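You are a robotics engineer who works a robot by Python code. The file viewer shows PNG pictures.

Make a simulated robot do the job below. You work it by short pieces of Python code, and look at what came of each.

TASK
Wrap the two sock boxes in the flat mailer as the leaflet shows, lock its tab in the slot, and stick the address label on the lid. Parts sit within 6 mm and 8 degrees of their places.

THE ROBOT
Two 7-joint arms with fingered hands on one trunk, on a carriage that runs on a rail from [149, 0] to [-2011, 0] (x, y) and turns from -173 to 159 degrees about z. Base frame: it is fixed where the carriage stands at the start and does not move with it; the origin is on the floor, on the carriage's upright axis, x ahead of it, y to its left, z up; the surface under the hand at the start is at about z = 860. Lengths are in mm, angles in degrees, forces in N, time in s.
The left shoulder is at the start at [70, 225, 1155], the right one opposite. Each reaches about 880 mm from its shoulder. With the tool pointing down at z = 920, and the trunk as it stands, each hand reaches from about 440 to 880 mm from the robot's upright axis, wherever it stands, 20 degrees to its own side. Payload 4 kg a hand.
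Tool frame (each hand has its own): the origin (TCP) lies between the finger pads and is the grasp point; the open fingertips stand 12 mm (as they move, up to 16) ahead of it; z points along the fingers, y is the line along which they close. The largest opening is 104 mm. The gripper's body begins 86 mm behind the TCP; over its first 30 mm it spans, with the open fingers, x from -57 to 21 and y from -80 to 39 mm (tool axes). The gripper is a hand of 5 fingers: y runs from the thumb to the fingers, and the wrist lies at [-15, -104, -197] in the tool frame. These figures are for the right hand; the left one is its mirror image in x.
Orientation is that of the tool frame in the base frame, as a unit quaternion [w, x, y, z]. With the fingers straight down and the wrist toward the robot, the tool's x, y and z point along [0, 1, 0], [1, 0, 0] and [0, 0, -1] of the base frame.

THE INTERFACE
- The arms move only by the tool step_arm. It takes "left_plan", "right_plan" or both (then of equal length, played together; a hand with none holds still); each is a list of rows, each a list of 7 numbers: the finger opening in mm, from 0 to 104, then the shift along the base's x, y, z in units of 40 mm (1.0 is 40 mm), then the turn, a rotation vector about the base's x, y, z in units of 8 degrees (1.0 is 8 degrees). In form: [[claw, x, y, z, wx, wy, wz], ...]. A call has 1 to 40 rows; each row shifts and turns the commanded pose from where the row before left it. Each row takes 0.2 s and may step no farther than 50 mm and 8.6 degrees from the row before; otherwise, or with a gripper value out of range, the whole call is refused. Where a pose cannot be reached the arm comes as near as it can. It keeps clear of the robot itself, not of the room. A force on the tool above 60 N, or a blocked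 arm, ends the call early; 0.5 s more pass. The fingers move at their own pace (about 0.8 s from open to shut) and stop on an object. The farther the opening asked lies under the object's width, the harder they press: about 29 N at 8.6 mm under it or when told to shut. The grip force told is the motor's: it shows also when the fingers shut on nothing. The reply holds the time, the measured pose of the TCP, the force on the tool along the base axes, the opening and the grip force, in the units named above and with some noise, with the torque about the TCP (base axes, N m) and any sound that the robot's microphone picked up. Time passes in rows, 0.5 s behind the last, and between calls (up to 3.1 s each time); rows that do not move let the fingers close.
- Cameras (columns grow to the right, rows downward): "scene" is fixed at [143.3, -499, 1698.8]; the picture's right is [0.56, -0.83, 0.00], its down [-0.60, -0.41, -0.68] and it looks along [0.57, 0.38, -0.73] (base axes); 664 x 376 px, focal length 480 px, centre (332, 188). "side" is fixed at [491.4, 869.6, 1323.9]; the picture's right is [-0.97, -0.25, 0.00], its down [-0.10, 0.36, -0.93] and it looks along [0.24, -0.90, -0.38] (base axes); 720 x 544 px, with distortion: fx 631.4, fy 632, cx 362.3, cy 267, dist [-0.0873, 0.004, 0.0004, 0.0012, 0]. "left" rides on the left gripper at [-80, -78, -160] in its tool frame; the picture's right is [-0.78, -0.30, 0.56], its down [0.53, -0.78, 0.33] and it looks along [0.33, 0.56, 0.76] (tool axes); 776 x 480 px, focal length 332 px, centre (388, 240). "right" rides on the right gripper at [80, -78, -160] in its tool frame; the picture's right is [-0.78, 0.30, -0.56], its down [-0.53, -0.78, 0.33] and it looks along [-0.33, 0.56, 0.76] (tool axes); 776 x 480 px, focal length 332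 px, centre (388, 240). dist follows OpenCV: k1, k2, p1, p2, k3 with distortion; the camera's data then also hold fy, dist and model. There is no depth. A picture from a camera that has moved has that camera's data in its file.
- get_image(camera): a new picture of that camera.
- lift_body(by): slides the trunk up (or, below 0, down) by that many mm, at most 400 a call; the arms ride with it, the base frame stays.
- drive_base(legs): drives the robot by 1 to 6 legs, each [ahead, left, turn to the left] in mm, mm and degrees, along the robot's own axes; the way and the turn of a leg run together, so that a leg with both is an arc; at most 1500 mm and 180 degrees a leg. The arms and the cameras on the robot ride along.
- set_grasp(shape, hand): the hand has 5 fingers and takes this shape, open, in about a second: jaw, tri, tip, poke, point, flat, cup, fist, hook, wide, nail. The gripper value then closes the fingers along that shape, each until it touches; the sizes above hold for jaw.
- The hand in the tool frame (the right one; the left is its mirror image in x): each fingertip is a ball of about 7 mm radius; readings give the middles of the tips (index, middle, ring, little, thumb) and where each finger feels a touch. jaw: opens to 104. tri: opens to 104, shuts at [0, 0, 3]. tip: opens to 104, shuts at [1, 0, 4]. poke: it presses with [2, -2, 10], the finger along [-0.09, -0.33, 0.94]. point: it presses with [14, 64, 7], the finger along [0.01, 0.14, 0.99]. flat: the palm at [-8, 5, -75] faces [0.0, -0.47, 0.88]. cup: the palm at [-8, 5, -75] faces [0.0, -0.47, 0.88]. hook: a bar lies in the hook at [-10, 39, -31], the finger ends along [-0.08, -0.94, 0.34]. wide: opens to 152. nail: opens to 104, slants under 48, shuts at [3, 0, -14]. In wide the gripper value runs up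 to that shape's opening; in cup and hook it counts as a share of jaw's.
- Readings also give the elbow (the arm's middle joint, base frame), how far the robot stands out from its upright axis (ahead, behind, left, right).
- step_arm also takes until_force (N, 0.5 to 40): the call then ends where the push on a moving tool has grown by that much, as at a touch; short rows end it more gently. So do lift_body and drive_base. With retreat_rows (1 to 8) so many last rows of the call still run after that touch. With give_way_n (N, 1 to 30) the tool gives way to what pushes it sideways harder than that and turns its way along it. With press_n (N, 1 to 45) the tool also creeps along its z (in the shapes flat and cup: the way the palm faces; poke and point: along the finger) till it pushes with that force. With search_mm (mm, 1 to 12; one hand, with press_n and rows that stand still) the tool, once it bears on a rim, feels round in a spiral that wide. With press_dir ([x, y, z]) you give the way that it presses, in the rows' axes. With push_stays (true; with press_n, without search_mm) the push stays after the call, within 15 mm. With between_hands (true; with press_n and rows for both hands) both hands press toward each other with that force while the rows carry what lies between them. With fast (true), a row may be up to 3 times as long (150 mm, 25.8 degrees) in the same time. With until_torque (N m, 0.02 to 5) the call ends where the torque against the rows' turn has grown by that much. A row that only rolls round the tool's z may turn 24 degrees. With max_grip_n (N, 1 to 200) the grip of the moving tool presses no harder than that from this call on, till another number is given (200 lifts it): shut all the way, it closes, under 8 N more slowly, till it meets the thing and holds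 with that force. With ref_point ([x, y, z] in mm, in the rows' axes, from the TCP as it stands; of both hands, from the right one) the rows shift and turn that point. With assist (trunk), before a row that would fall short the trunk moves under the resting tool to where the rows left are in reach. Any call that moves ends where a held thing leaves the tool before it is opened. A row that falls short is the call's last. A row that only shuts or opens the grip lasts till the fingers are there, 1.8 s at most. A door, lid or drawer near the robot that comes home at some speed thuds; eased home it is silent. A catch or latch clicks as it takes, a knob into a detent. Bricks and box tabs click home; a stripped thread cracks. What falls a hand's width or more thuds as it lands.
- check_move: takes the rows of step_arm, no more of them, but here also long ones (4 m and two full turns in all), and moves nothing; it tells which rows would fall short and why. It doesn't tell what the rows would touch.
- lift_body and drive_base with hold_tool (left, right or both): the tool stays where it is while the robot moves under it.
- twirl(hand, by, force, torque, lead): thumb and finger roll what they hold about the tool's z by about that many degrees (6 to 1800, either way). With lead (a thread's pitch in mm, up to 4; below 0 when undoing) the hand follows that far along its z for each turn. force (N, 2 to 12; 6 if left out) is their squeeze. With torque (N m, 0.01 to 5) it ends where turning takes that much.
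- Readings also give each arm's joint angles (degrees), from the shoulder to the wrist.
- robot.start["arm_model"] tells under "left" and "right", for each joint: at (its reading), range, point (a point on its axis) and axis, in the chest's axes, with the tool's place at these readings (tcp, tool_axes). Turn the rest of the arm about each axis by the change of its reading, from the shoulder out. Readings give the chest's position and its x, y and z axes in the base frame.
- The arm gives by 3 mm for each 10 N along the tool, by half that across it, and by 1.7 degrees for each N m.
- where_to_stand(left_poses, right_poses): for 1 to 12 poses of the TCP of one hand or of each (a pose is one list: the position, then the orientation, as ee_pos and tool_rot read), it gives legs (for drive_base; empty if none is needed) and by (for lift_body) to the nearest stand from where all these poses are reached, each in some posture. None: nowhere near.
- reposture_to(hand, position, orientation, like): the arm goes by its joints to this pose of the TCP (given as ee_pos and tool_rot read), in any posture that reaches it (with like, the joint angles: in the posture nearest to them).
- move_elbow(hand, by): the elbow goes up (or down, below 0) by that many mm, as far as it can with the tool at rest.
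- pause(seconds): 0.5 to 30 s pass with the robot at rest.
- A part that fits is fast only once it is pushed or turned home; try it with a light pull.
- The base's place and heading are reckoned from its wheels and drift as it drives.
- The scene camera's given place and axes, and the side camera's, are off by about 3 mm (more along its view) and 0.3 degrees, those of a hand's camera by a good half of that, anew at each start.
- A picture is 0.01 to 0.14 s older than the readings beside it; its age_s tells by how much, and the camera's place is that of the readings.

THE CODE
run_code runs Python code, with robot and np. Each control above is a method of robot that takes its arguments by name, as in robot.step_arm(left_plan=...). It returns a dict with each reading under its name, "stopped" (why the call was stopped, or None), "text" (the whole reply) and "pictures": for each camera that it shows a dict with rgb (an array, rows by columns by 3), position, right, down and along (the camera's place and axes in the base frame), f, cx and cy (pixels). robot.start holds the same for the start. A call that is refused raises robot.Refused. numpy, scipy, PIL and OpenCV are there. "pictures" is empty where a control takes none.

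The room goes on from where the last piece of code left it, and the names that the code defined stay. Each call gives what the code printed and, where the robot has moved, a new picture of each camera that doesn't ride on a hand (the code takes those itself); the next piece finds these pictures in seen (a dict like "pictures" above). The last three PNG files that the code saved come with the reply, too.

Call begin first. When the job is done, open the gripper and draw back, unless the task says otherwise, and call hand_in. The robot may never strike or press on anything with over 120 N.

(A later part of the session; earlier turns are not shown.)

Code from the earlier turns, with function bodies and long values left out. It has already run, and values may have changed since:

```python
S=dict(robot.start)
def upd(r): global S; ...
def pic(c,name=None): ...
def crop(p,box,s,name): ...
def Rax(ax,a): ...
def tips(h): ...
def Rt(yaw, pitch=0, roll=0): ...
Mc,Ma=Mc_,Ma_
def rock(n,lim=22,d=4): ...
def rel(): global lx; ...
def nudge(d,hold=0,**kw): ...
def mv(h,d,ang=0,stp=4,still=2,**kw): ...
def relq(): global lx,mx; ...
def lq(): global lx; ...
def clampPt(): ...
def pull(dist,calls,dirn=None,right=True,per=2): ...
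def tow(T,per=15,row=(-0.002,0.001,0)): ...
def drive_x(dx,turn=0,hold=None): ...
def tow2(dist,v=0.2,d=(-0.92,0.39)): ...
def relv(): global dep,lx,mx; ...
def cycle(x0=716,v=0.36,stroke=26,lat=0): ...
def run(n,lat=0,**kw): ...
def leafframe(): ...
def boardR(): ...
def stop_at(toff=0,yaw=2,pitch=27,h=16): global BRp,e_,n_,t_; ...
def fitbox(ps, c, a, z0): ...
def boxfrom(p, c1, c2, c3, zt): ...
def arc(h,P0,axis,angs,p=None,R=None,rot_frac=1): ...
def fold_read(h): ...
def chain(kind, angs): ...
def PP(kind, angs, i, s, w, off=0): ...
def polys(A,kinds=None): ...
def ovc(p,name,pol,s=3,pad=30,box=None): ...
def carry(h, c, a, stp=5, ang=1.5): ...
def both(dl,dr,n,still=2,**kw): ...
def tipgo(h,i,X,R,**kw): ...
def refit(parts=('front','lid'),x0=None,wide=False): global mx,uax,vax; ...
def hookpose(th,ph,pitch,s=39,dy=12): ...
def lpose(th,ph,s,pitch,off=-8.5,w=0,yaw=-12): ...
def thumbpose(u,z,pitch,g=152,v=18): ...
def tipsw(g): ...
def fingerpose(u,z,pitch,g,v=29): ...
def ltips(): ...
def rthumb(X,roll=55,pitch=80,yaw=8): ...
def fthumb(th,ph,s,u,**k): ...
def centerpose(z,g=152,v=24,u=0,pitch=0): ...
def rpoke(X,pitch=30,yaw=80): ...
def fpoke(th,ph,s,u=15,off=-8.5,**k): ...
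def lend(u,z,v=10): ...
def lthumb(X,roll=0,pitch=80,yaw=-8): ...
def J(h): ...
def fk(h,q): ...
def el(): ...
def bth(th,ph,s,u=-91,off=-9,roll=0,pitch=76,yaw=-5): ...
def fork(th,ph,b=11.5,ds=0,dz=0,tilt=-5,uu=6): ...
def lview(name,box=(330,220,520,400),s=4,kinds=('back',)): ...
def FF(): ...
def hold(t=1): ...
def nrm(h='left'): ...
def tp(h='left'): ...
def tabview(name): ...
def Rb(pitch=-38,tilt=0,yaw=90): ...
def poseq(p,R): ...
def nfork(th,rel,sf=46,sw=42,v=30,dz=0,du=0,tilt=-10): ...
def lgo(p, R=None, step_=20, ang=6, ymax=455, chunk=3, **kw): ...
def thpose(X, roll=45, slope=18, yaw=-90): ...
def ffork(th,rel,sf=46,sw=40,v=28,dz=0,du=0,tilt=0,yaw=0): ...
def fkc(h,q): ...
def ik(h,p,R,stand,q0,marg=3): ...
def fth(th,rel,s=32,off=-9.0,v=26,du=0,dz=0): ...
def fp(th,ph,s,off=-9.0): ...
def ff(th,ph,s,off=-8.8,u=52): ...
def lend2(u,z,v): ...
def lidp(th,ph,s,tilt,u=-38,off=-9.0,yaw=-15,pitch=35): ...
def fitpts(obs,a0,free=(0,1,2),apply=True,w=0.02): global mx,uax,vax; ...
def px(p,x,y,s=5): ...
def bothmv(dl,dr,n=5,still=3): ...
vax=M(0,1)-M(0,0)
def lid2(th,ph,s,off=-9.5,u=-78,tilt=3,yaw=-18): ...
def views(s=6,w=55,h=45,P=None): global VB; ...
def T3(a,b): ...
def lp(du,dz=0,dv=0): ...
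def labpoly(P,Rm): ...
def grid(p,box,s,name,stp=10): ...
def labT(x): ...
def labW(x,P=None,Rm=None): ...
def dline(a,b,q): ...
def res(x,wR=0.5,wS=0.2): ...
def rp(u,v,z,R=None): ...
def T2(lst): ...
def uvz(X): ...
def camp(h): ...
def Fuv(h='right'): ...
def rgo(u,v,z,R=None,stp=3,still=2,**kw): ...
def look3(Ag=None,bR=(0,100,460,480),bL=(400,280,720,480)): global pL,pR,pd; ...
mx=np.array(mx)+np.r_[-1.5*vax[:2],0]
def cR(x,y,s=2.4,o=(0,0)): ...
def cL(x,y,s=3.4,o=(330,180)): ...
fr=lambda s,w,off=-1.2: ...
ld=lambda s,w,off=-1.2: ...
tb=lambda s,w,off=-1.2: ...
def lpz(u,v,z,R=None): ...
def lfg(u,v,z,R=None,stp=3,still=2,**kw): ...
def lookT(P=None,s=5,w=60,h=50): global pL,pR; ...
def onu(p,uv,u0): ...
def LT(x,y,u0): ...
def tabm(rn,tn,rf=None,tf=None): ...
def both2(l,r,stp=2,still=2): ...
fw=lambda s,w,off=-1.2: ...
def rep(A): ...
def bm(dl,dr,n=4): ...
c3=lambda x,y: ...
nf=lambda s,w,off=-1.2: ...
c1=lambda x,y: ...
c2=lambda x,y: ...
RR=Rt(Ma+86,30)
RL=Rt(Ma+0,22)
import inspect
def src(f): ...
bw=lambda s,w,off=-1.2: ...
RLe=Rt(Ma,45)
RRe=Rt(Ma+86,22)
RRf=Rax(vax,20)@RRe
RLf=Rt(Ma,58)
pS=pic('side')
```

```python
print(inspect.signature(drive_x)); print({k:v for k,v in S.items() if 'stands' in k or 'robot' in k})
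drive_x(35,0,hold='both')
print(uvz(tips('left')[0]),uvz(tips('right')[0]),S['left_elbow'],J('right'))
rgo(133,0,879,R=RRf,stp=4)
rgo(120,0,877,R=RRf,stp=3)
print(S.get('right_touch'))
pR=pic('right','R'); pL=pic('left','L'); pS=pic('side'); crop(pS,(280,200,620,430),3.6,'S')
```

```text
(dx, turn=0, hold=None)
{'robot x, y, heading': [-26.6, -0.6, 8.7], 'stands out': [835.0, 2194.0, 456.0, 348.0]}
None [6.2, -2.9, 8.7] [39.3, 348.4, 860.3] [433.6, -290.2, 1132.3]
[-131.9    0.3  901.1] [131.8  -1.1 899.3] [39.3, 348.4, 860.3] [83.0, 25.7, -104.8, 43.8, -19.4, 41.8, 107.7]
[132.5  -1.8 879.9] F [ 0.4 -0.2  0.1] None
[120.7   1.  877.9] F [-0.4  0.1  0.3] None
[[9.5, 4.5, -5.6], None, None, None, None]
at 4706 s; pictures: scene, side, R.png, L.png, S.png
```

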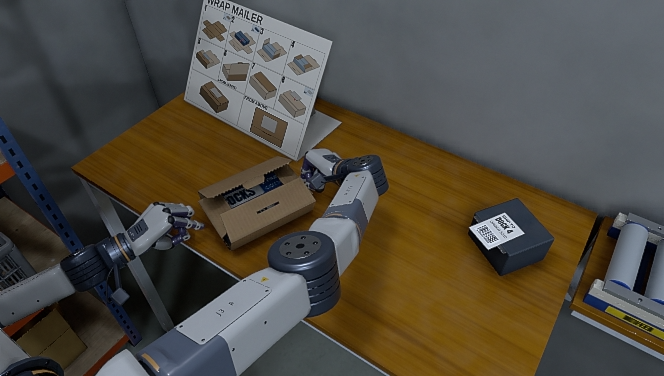

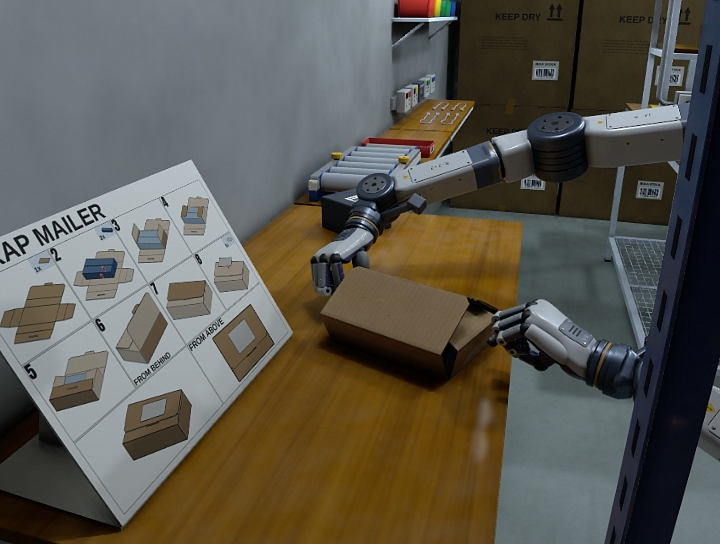

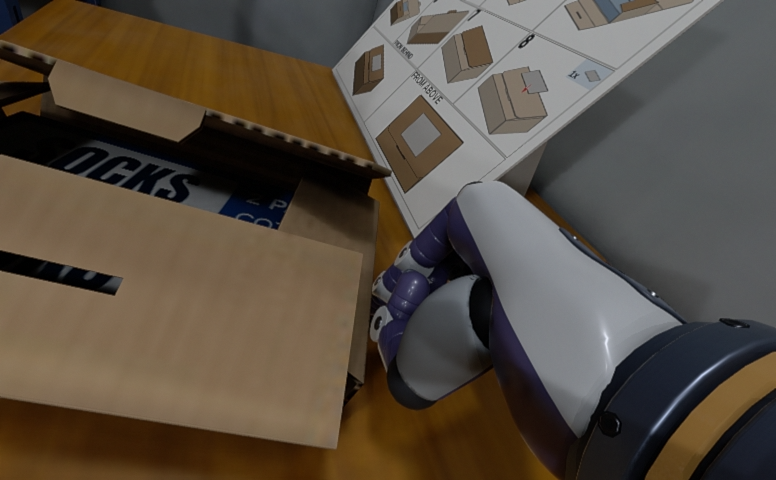

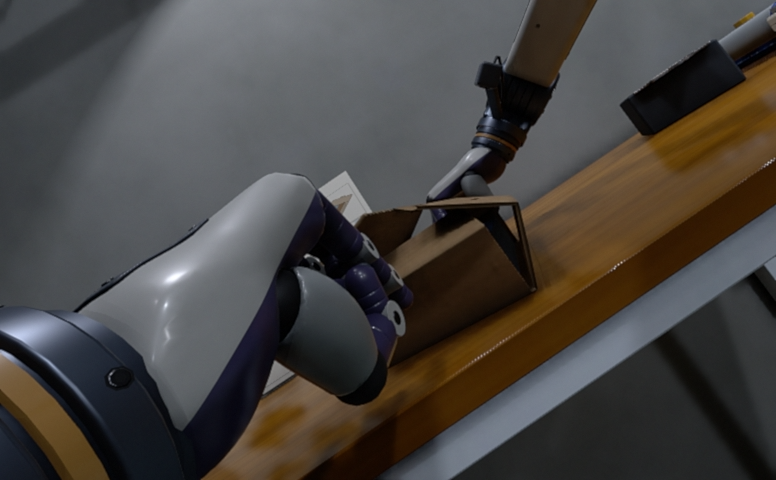

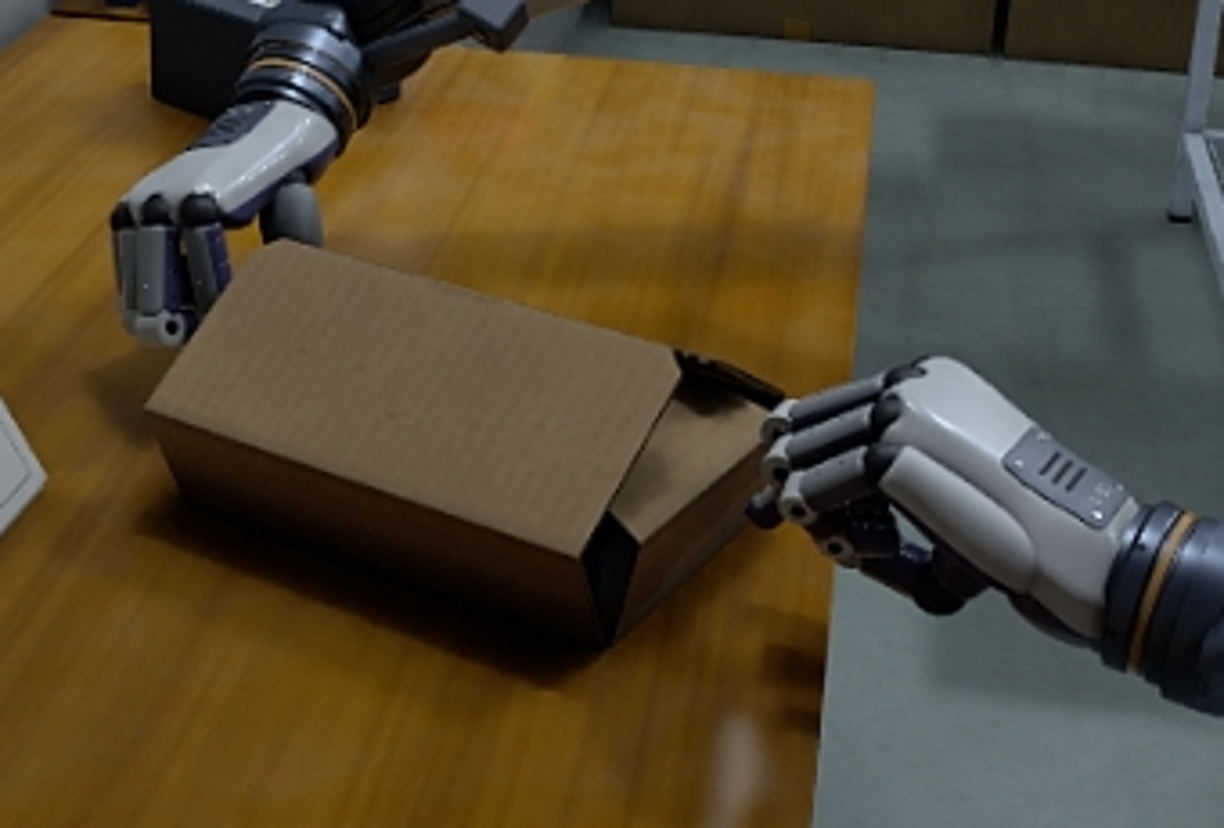

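```python
bm((10,0,0),(-5,0,0),n=4)
bm((8,0,0),(-3,0,0),n=3)
for i in range(7):
    bm((3,0,-0.2),(-0.7,0,0),n=2)
    print(S.get('left_touch'),S.get('right_touch'))
    if abs(Fuv('left')[0])>3.6: break
pR=pic('right','R'); pL=pic('left','L'); pS=pic('side'); crop(pS,(280,200,620,430),3.6,'S')
```

```text
FL [0.06, 0.32, 0.09] FR [0.16, -0.08, -0.23] touch [True, False, False, False, False]
   L [-123.7   -0.4  901.4] [-0.1  0.3  0.1] R [116.   -1.1 877.6] [ 0.2 -0.  -0.2] None
FL [-0.62, 0.6, 0.04] FR [0.94, -1.13, -0.52] touch [True, False, False, False, False]
   L [-116.5   -1.6  901.1] [-0.8  0.3  0. ] R [112.3   1.1 876.6] [ 1.3 -0.7 -0.5] None
FL [-0.87, 0.2, 0.12] FR [1.24, -0.75, -0.01] touch [True, False, False, False, False]
   L [-112.5    0.5  902.3] [-0.9 -0.1  0.1] R [112.6   0.2 878.8] [ 1.4 -0.3 -0. ] None
[[-5.3, 2.2, 11.7], None, None, None, None] [[8.0, -0.9, 4.2], None, None, None, None]
FL [-0.5, -0.07, -0.11] FR [1.04, -0.79, 0.06] touch [True, False, False, False, False]
   L [-113.5   -4.   898.7] [-0.4 -0.2 -0.1] R [112.1   1.6 878. ] [ 1.2 -0.4  0.1] None
[[-6.0, -5.2, 8.3], None, None, None, None] [[7.3, 1.6, 5.3], None, None, None, None]
FL [-0.95, 0.27, -0.39] FR [1.61, -0.54, -0.24] touch [True, False, False, False, False]
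   L [-112.7   -2.1  898.1] [-1.  -0.1 -0.4] R [109.5   2.7 876.8] [ 1.7  0.1 -0.2] None
[[-5.8, -4.7, 8.3], None, None, None, None] [[7.9, 0.2, 3.3], None, None, None, None]
FL [-2.48, 0.77, 0.03] FR [2.09, -0.64, -0.21] touch [True, False, False, False, False]
   L [-107.7   -2.2  897.4] [-2.6 -0.2  0. ] R [108.8   0.5 877.8] [ 2.2  0.1 -0.2] None
[[-5.4, -1.7, 10.6], None, None, None, None] [[7.6, -2.0, 4.5], None, None, None, None]
FL [-1.86, 0.97, 0.45] FR [2.44, -0.36, -0.1] touch [True, False, False, False, False]
   L [-108.6   -3.8  895.9] [-2.1  0.2  0.5] R [106.   -6.3 878.3] [ 2.4  0.5 -0.1] None
[[-6.6, -8.9, 7.2], None, None, None, None] [[9.7, -7.7, 4.1], None, None, None, None]
FL [-4.88, 1.9, 2.11] FR [4.2, -1.65, -0.69] touch [True, False, False, False, False]
   L [-106.6   -2.5  895.2] [-5.2  0.1  2.1] R [107.4  -7.2 878.2] [ 4.5 -0.1 -0.7] None
[[-7.2, -9.3, 7.3], None, None, None, None] [[8.2, -7.6, 3.2], None, None, None, None]
at 4716 s; pictures: scene, side, R.png, L.png, S.png
```

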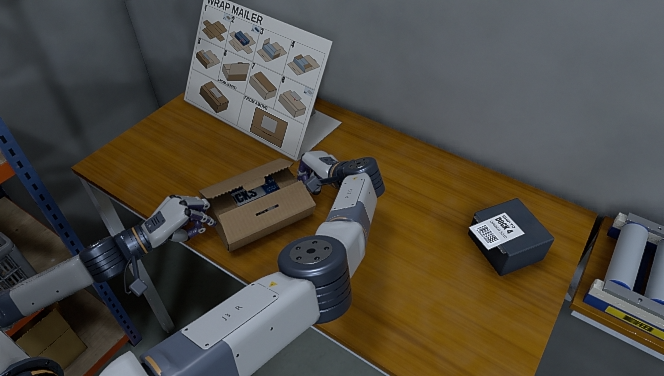

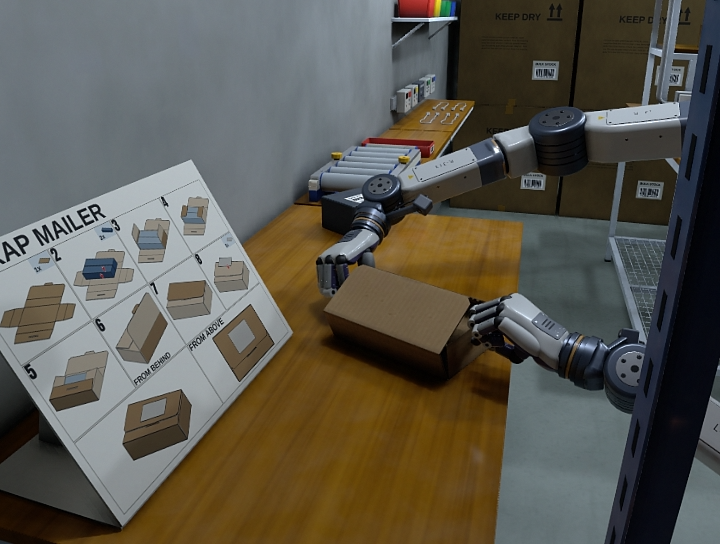

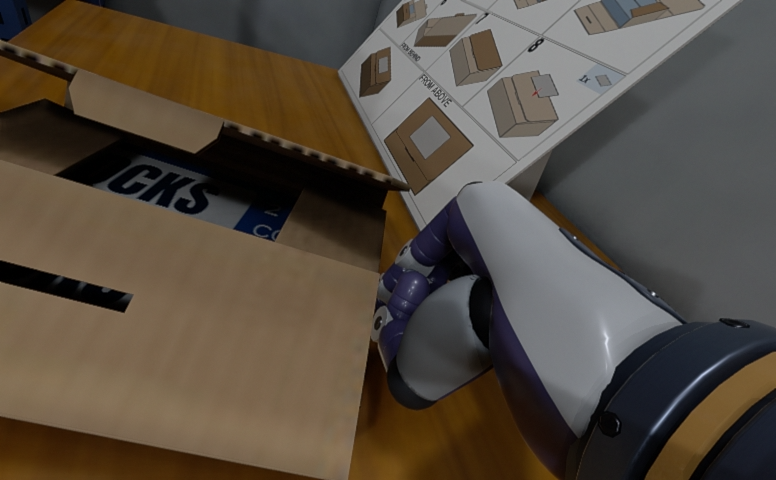

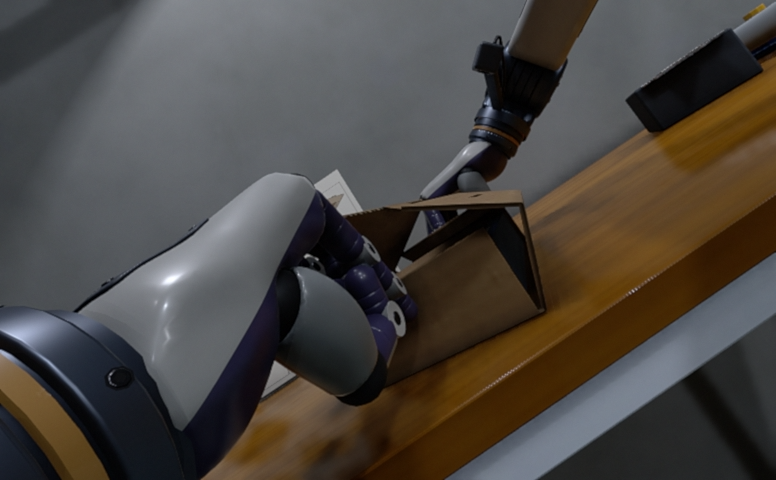

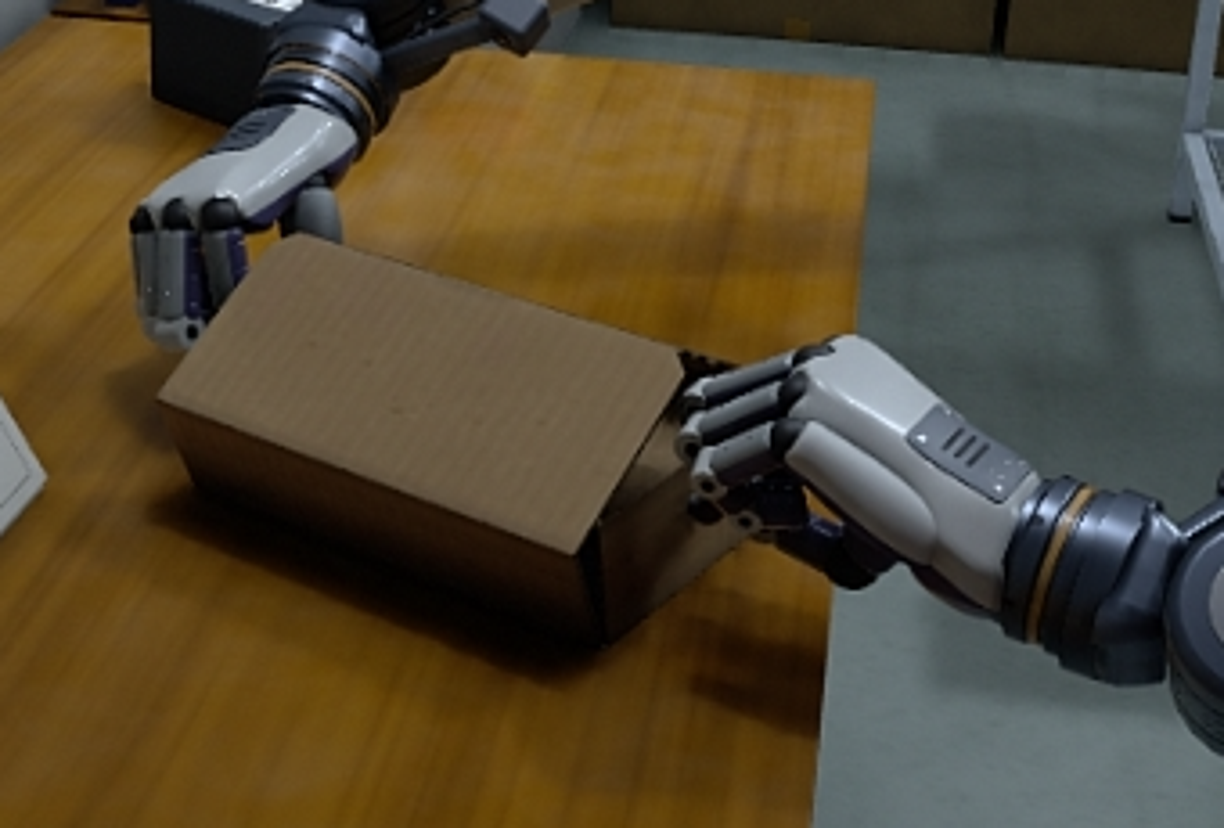

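```python
bm((-6,0,0),(3,0,0),n=3)
bm((-10,0,0),(6,0,0),n=4)
bm((-14,0,0),(16,0,0),n=4)
print(uvz(tips('left')[0]),uvz(tips('right')[0]))
rgo(135,0,985,R=RRe,stp=10)
lgo(*lpz(-140,0,990,RLe))
pR=pic('right','R'); pL=pic('left','L'); pS=pic('side'); crop(pS,(280,200,620,430),3.6,'S')
```

```text
FL [-1.67, 0.41, 0.11] FR [1.57, -0.72, -0.23] touch [True, False, False, False, False]
   L [-108.    -1.5  899.2] [-1.7 -0.2  0.1] R [108.3  -6.9 878.5] [ 1.7 -0.1 -0.2] None
FL [-1.2, 0.06, -0.49] FR [0.27, -0.15, 0.01] touch [True, False, False, False, False]
   L [-113.    -0.3  901.2] [-1.1 -0.4 -0.5] R [114.7  -1.2 877.8] [ 0.3 -0.   0. ] None
FL [-0.13, 0.18, 0.19] FR [0.08, -0.02, 0.0] touch [True, False, False, False, False]
   L [-127.3   -0.6  898.9] [-0.2  0.1  0.2] R [127.   -1.7 876.4] [0.1 0.  0. ] None
[-127.3   -0.6  898.9] [127.   -1.7 876.4]
[135.   -2.8 987. ] F [-0.1  0.2 -0. ] None
elbows [144.3, 416.5, 912.6] [429.2, -320.9, 1190.9] JL [24.0, 31.5, -45.6, 133.0, -4.3, -52.0, 42.4] JR [93.2, 30.9, -107.2, 55.8, -26.2, 36.2, 115.2]
at 4726 s; pictures: scene, side, R.png, L.png, S.png
```

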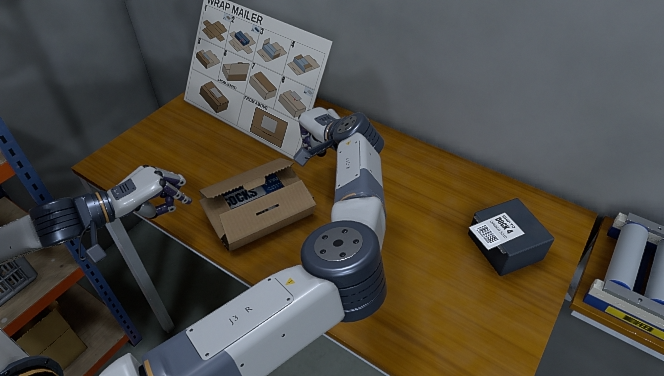

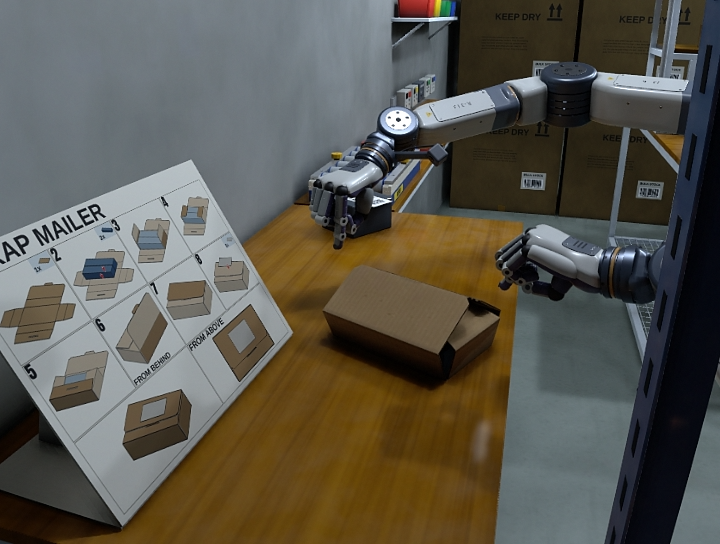

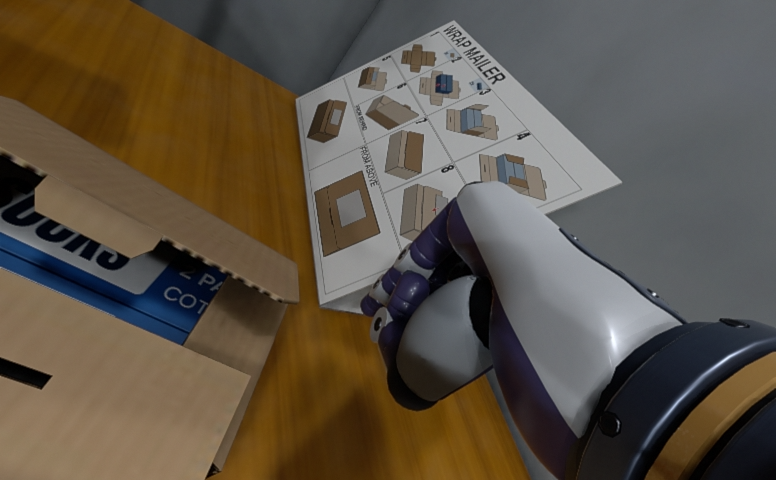

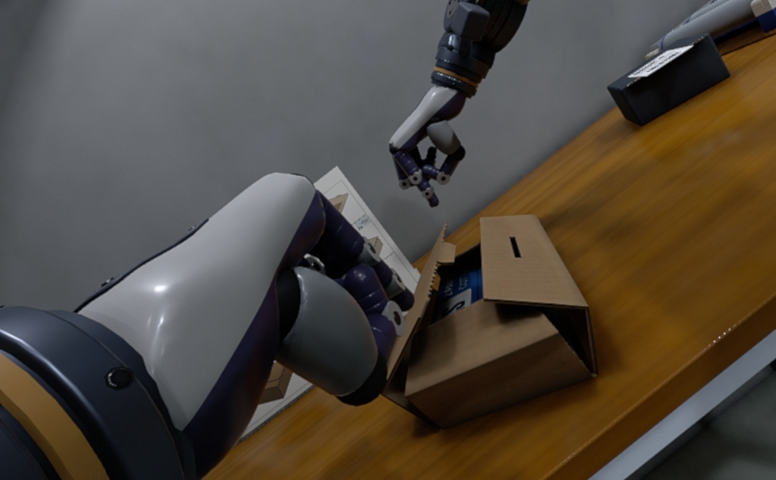

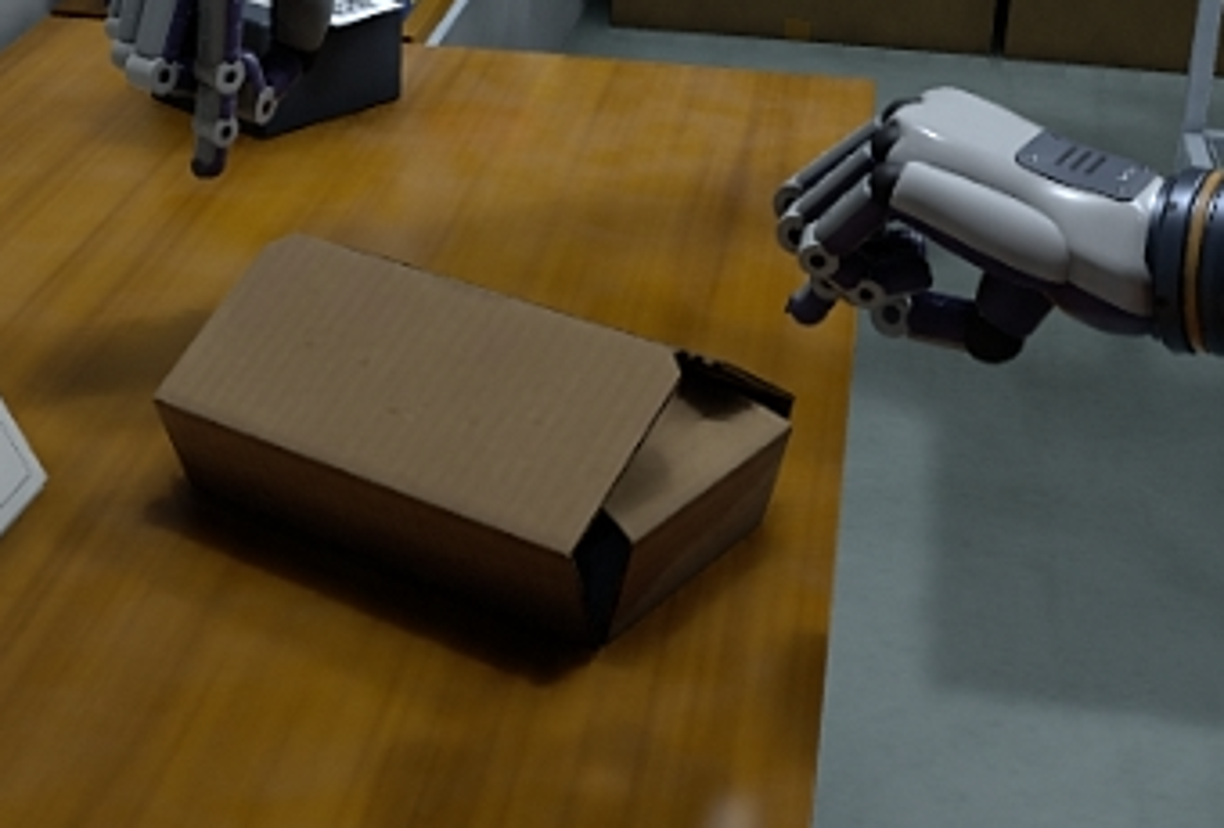

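```python
rgo(60,-80,1000,R=RR,stp=12)
lgo(*lpz(-60,60,1005,Rt(Ma,32)))
lgo(*lpz(0,110,990,RL))
pR=pic('right'); pL=pic('left'); pS=pic('side'); crop(pS,(300,240,520,400),5,'S')
grid(pR,(0,110,420,440),3.0,'R',20)
grid(pL,(400,90,776,480),3.0,'L',20)
```

```text
[ 56.5 -82.5 998.8] F [-0.1 -0.1 -0.2] None
elbows [237.7, 426.1, 976.9] [362.1, -438.1, 1192.1] JL [46.1, 30.4, -46.6, 114.4, 24.0, -57.9, 33.8] JR [94.9, 53.4, -106.9, 89.7, -27.6, 22.6, 113.9]
elbows [285.7, 404.9, 1015.5] [362.1, -438.1, 1192.1] JL [56.8, 25.4, -48.8, 92.9, 37.9, -57.9, 22.4] JR [94.9, 53.4, -106.9, 89.7, -27.6, 22.6, 113.9]
at 4733 s; pictures: scene, side, S.png, R.png, L.png
```

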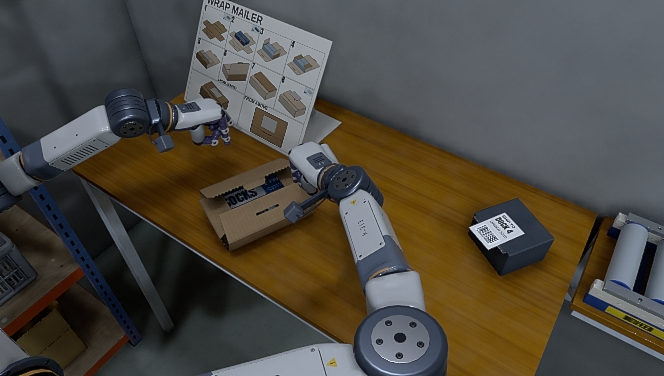

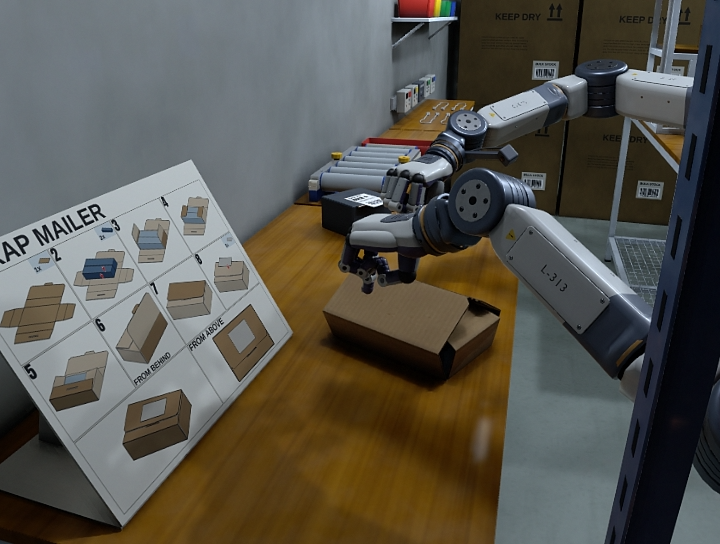

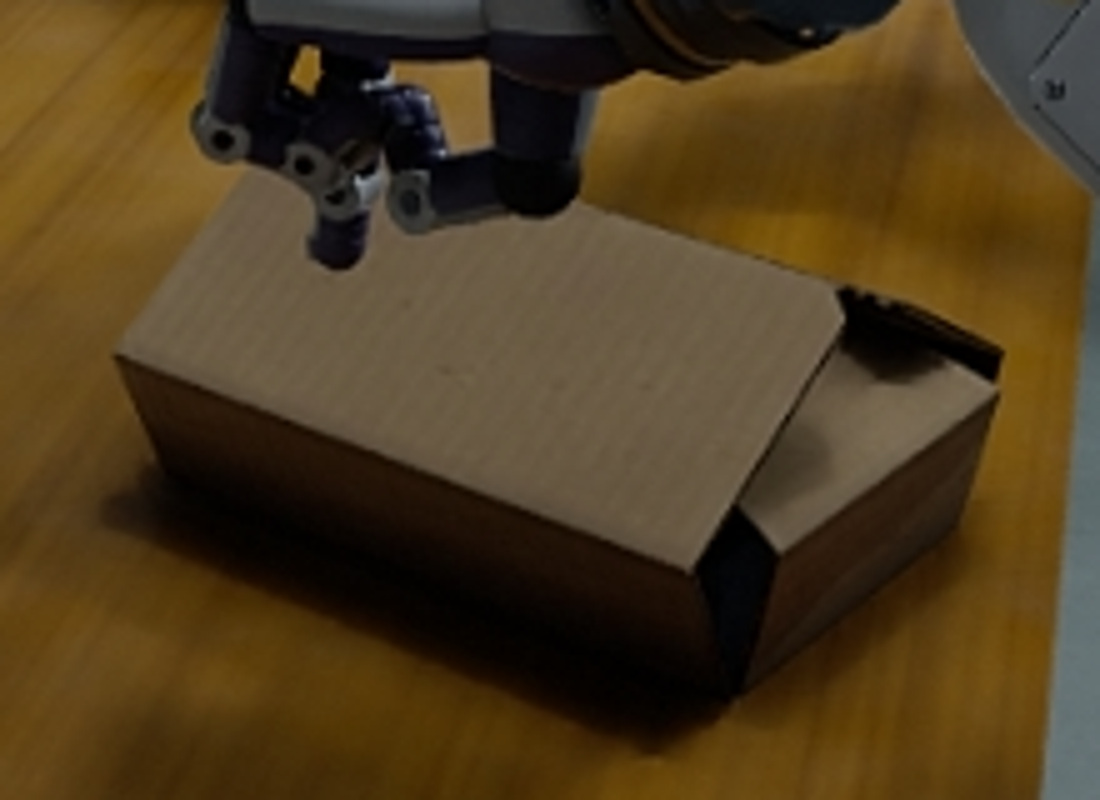

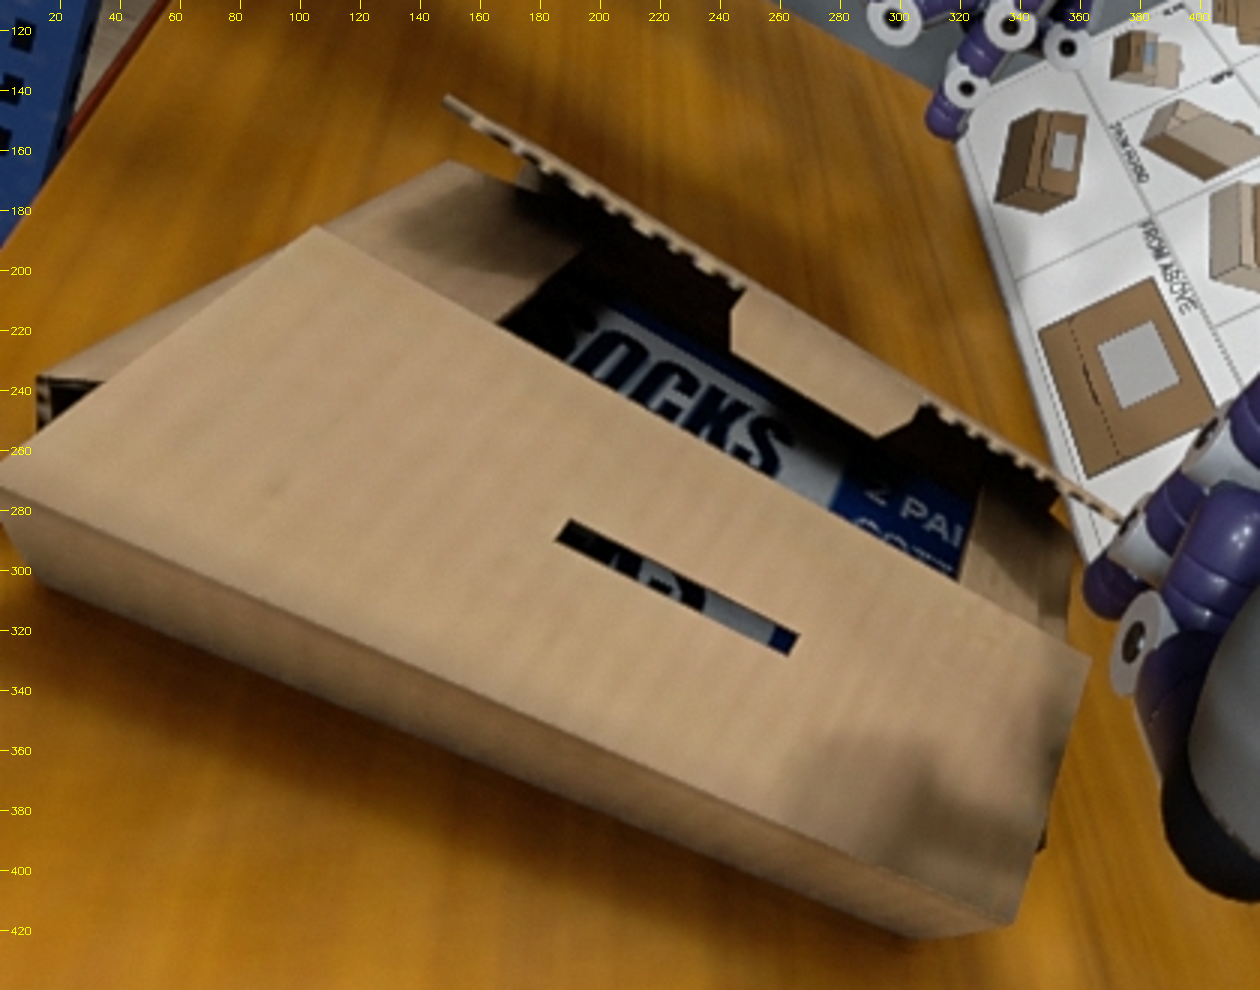

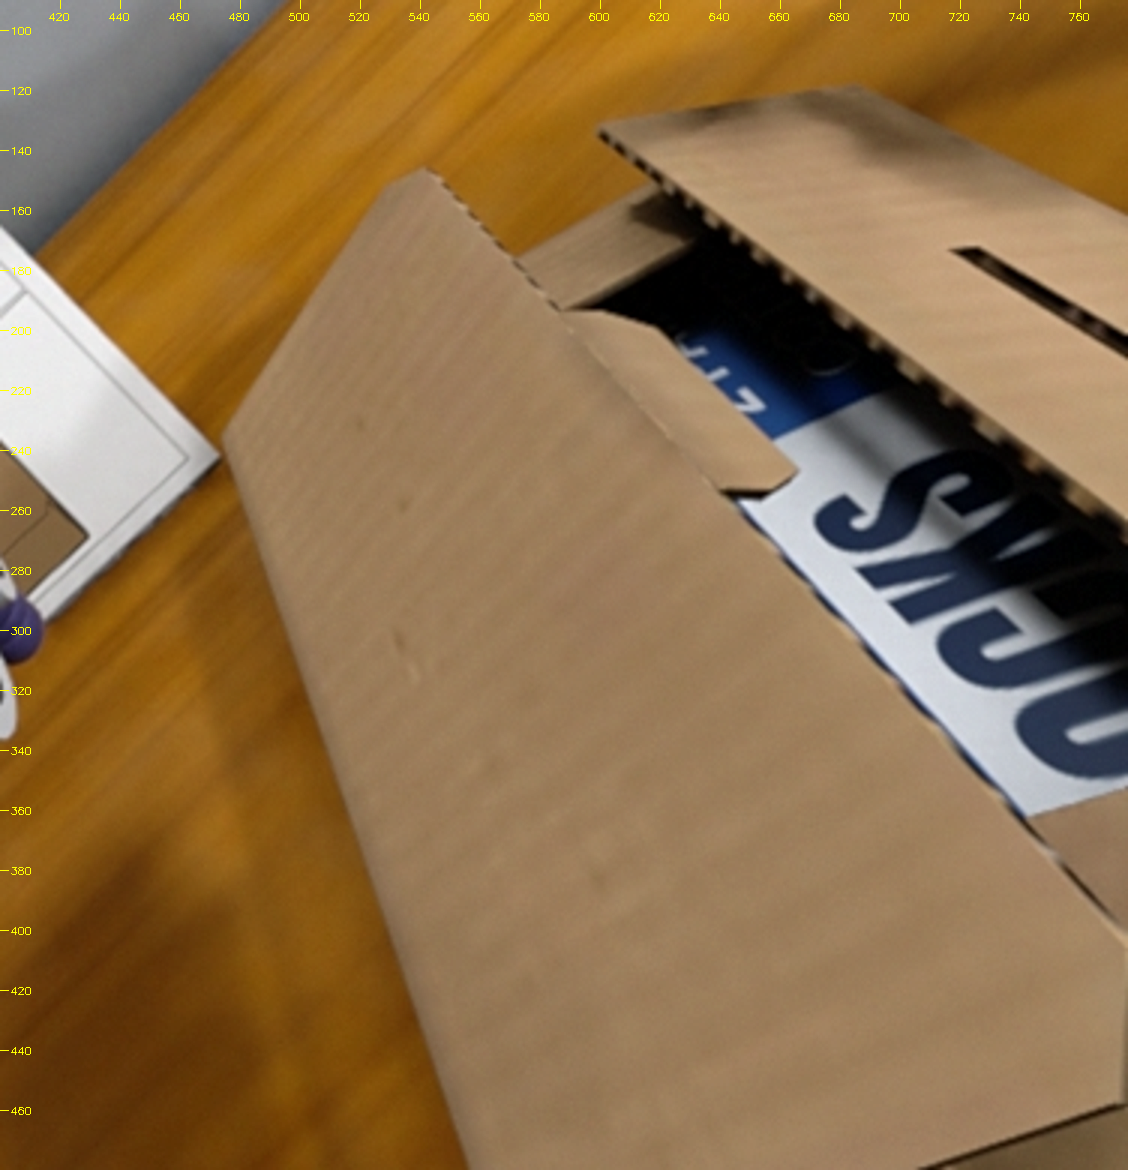

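```python
cS=lambda x,y:(300+x/5,240+y/5)
nw=lambda s,w,off=-1.2:(lambda x: PP('N',x[5:7],0,s,w,off))
print(uvz(nf(0,61)([70,90,70,90,80,75,88])))
obs=[(pR,fr(34.5,-26),(190.3,282.5)),(pR,fr(29.5,-26),(185,289.7)),(pR,fr(29.5,26),(263,328.7)),(pR,fr(34.5,26),(266.7,321.3)),
(pR,fr(62,-95.5),(105.5,185)),(pR,fr(62,95.5),(363.7,329.5)),(pR,fr(0,101.5),(338,417)),(pR,fw(0,101.5),(305,423)),(pR,fw(0,-101.5),(13,304)),
(pR,tb(15.5,-20),(243.5,226.5)),(pR,tb(15.5,20),(292,255.3)),(pR,ld(85.5,-101.5),(148.7,141.5)),
(pR,nf(0,-61),(12,235.5)),(pR,nf(0,61),(149.5,163)),
(pL,fr(62,95.5),(600,131)),(pL,fr(0,101.5),(686,118)),(pL,fr(34.5,26),(715.5,173)),(pL,fr(29.5,26),(726,172)),
(pL,ld(96,91),(542,145.5)),(pL,ld(85.5,101.5),(529,151.5)),(pL,ld(0,101.5),(474,235)),(pL,tb(15.5,20),(618.5,198.7)),(pL,tb(15.5,-20),(666.3,247)),(pL,ld(85.5,-101.5),(774,457)),
(pS,bw(0,101.5),cS(167,475)),(pS,bw(0,-101.5),cS(730,697)),(pS,bw(54.8,101.5),cS(115,355)),(pS,bw(54.8,-101.5),cS(692,572)),(pS,ld(85.5,-101.5),cS(845,318)),
(pS,nf(0,61),cS(780,553)),(pS,nf(0,-61),cS(1000,390)),(pS,nw(0,-61),cS(958,527))]
x=fitpts(obs,[70,89,66,89,78,75,88])
print(x,mx)
A={'front':list(x[0:2]),'back':list(x[2:5]),'N':list(x[5:7]),'F':list(x[5:7])}; rep(A)
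```

```text
[-114.    61.   911.5]
fit [68.  75.2 69.4 78.8 80.  79.  47.3 -1.3 -5.3 -3.9] res [-2.1  1.5 -2.1  1.6 -1.7  1.4 -1.3  1.7 -4.8 -2.5  2.4  1.5 -0.7  2.5 -0.5  2.  -5.2 -0.4 -1.7  1.6 -0.8  2.2 -3.5 -1.5 -0.8 -1.1 -0.1  0.1 -1.7 -2.2 -4.9
  4.5 -2.2  1.4 -3.4  2.1  0.1 -1.5 -0.5 -0.6 -0.4 -0.2  0.3  0.7  0.4 -0.8 -2.8 -2.  -1.6  0.6 -2.   1.6 -0.6 -1.2 -0.5 -1.   0.2 -1.5 -2.2 -0.3 -1.8 -0.2
 -1.6  0.1 -0.  -0.3  0.1 -0.2  0.   0.1 -0.8]
[68.  75.2 69.4 78.8 80.  79.  47.3] [635.   36.  -24.7]
root [  0.    1.4 964.9] tip [ -0.   -8.9 953.3] slot [  0.  -58.  930.7] flap edge [  0.  -34.  948.7]
at 4733 s; pictures: none, as the robot has not moved
```

```python
p0=pR
for i in range(3): upd(robot.pause(seconds=30))
p1=pic('right')
a=p0['rgb'].astype(float); b=p1['rgb'].astype(float)
from PIL import Image
im=np.stack([a.mean(2),b.mean(2),b.mean(2)],2).astype(np.uint8)
Image.fromarray(im[110:440,0:420]).resize((1260,990),Image.LANCZOS).save('D.png')
obs3=obs+[(pR,nf(50.5,49),(194,193))]
x=fitpts(obs3,list(x))
```

```text
fit [67.7 75.4 69.5 78.7 79.7 76.5 95.1  0.1  0.2  0.1] res [-2.1  1.7 -2.1  1.8 -1.7  1.5 -1.3  1.8 -5.  -2.4  2.4  1.5 -0.6  2.5 -0.3  1.6 -4.8 -0.5 -1.7  1.5 -0.8  2.2 -3.6 -1.5 -3.4 -2.5 -1.7 -1.  -1.7 -2.2 -5.1
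  4.7 -2.2  1.4 -3.4  2.1 -0.1 -1.3 -0.7 -0.4 -0.6 -0.1  0.2  0.6  0.4 -0.8 -2.5 -2.  -1.7  0.7 -2.   1.7 -0.6 -1.2 -0.4 -1.   0.3 -1.5 -1.3  0.  -1.   0.1
 -1.7  0.2  7.8  2.6 -0.   0.   0.  -0.  -0.  -0.1  1. ]
at 4823 s; pictures: scene, side, D.png
```

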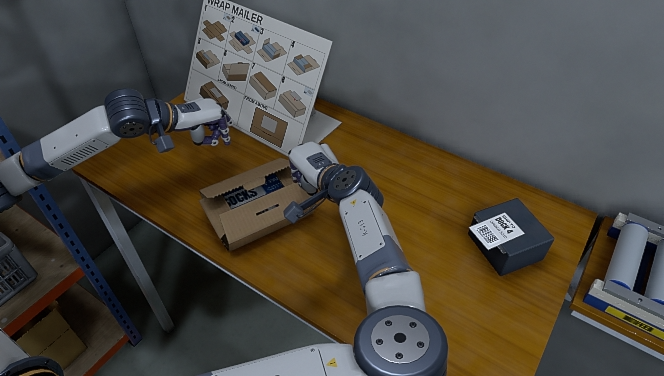

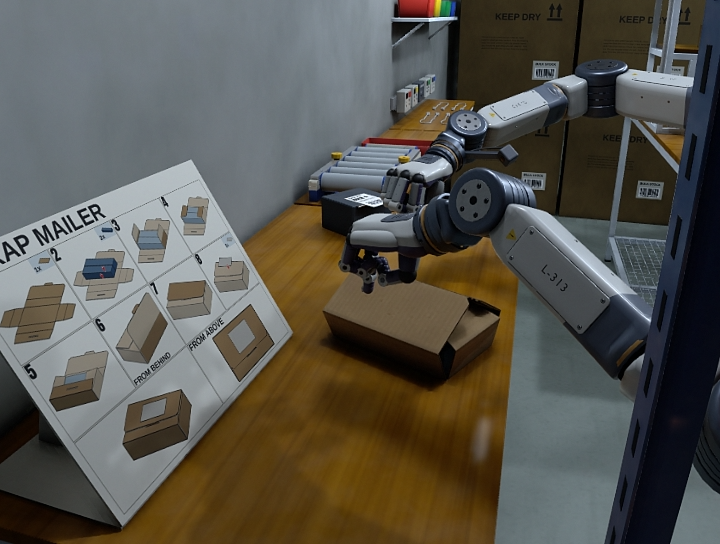

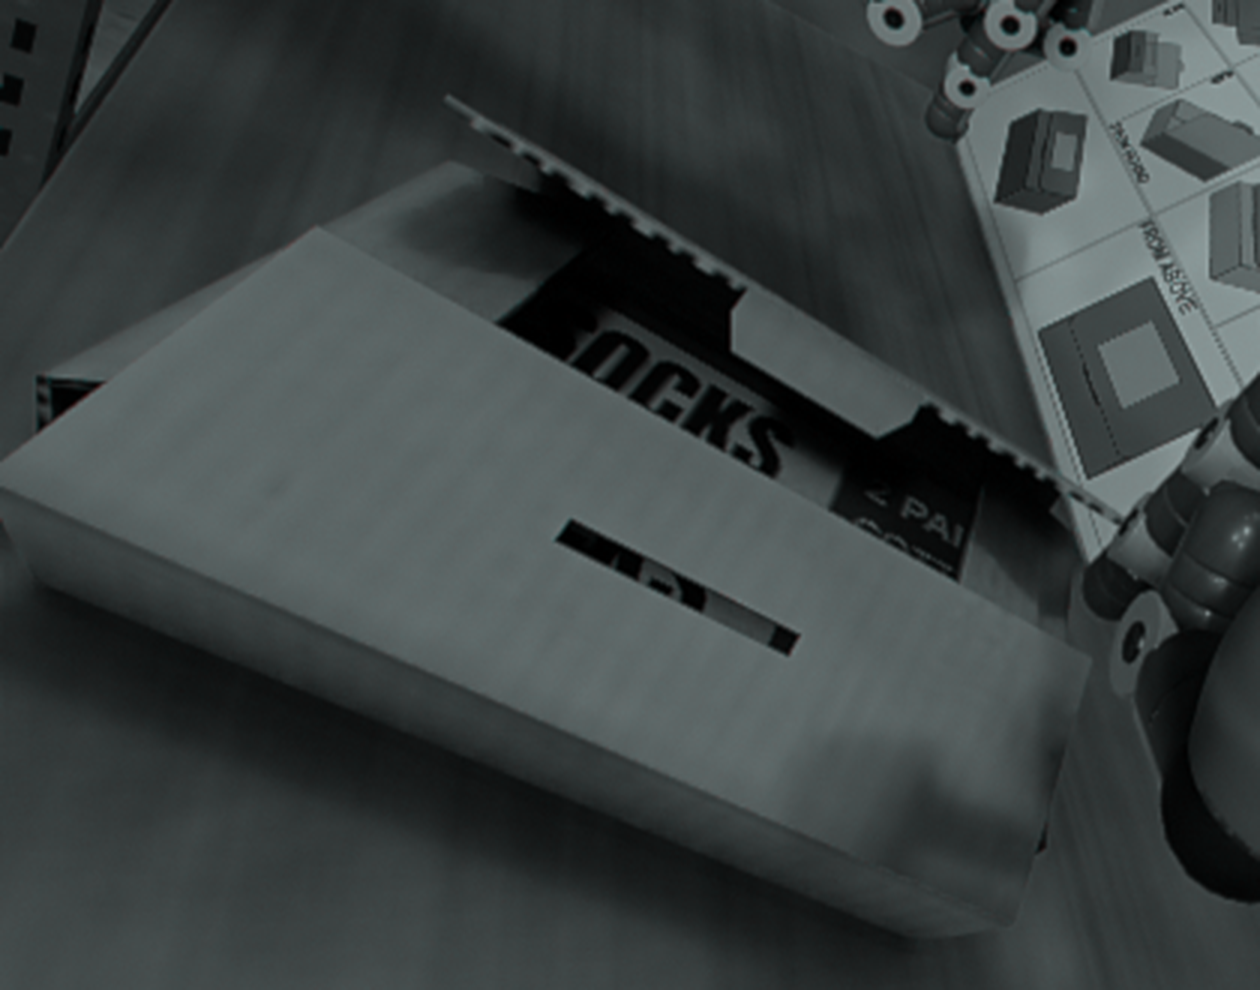

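```python
RR=Rt(Ma+88,28); RL=Rt(Ma,22)
rgo(45,-64,950,stp=10)
rgo(45,-64,936,stp=4)
for z in (932,928,925,922.5,920.5,918.5,916.5):
    rgo(45,-63,z,stp=2.5)
    if Fuv('right')[2]>5.2: break
pR=pic('right'); pL=pic('left')
grid(pR,(0,80,420,440),3.0,'R',20)
grid(pL,(400,90,776,480),3.0,'L',20)
```

```text
[ 44.9 -65.4 948.8] F [ 0.2  0.1 -0.1] None
[ 44.  -66.4 934.2] F [ 0.5 -0.1 -0.2] None
[ 44.2 -63.1 933.8] F [-0.1 -1.2  1.7] None
[ 45.  -58.2 927. ] F [-0.8 -1.4  3.6] None
[ 46.4 -63.8 925.1] F [-0.7 -0.1  4.4] None
[ 45.6 -60.9 923.2] F [ 0.5 -1.3  5.2] None
at 4831 s; pictures: scene, side, R.png, L.png
```

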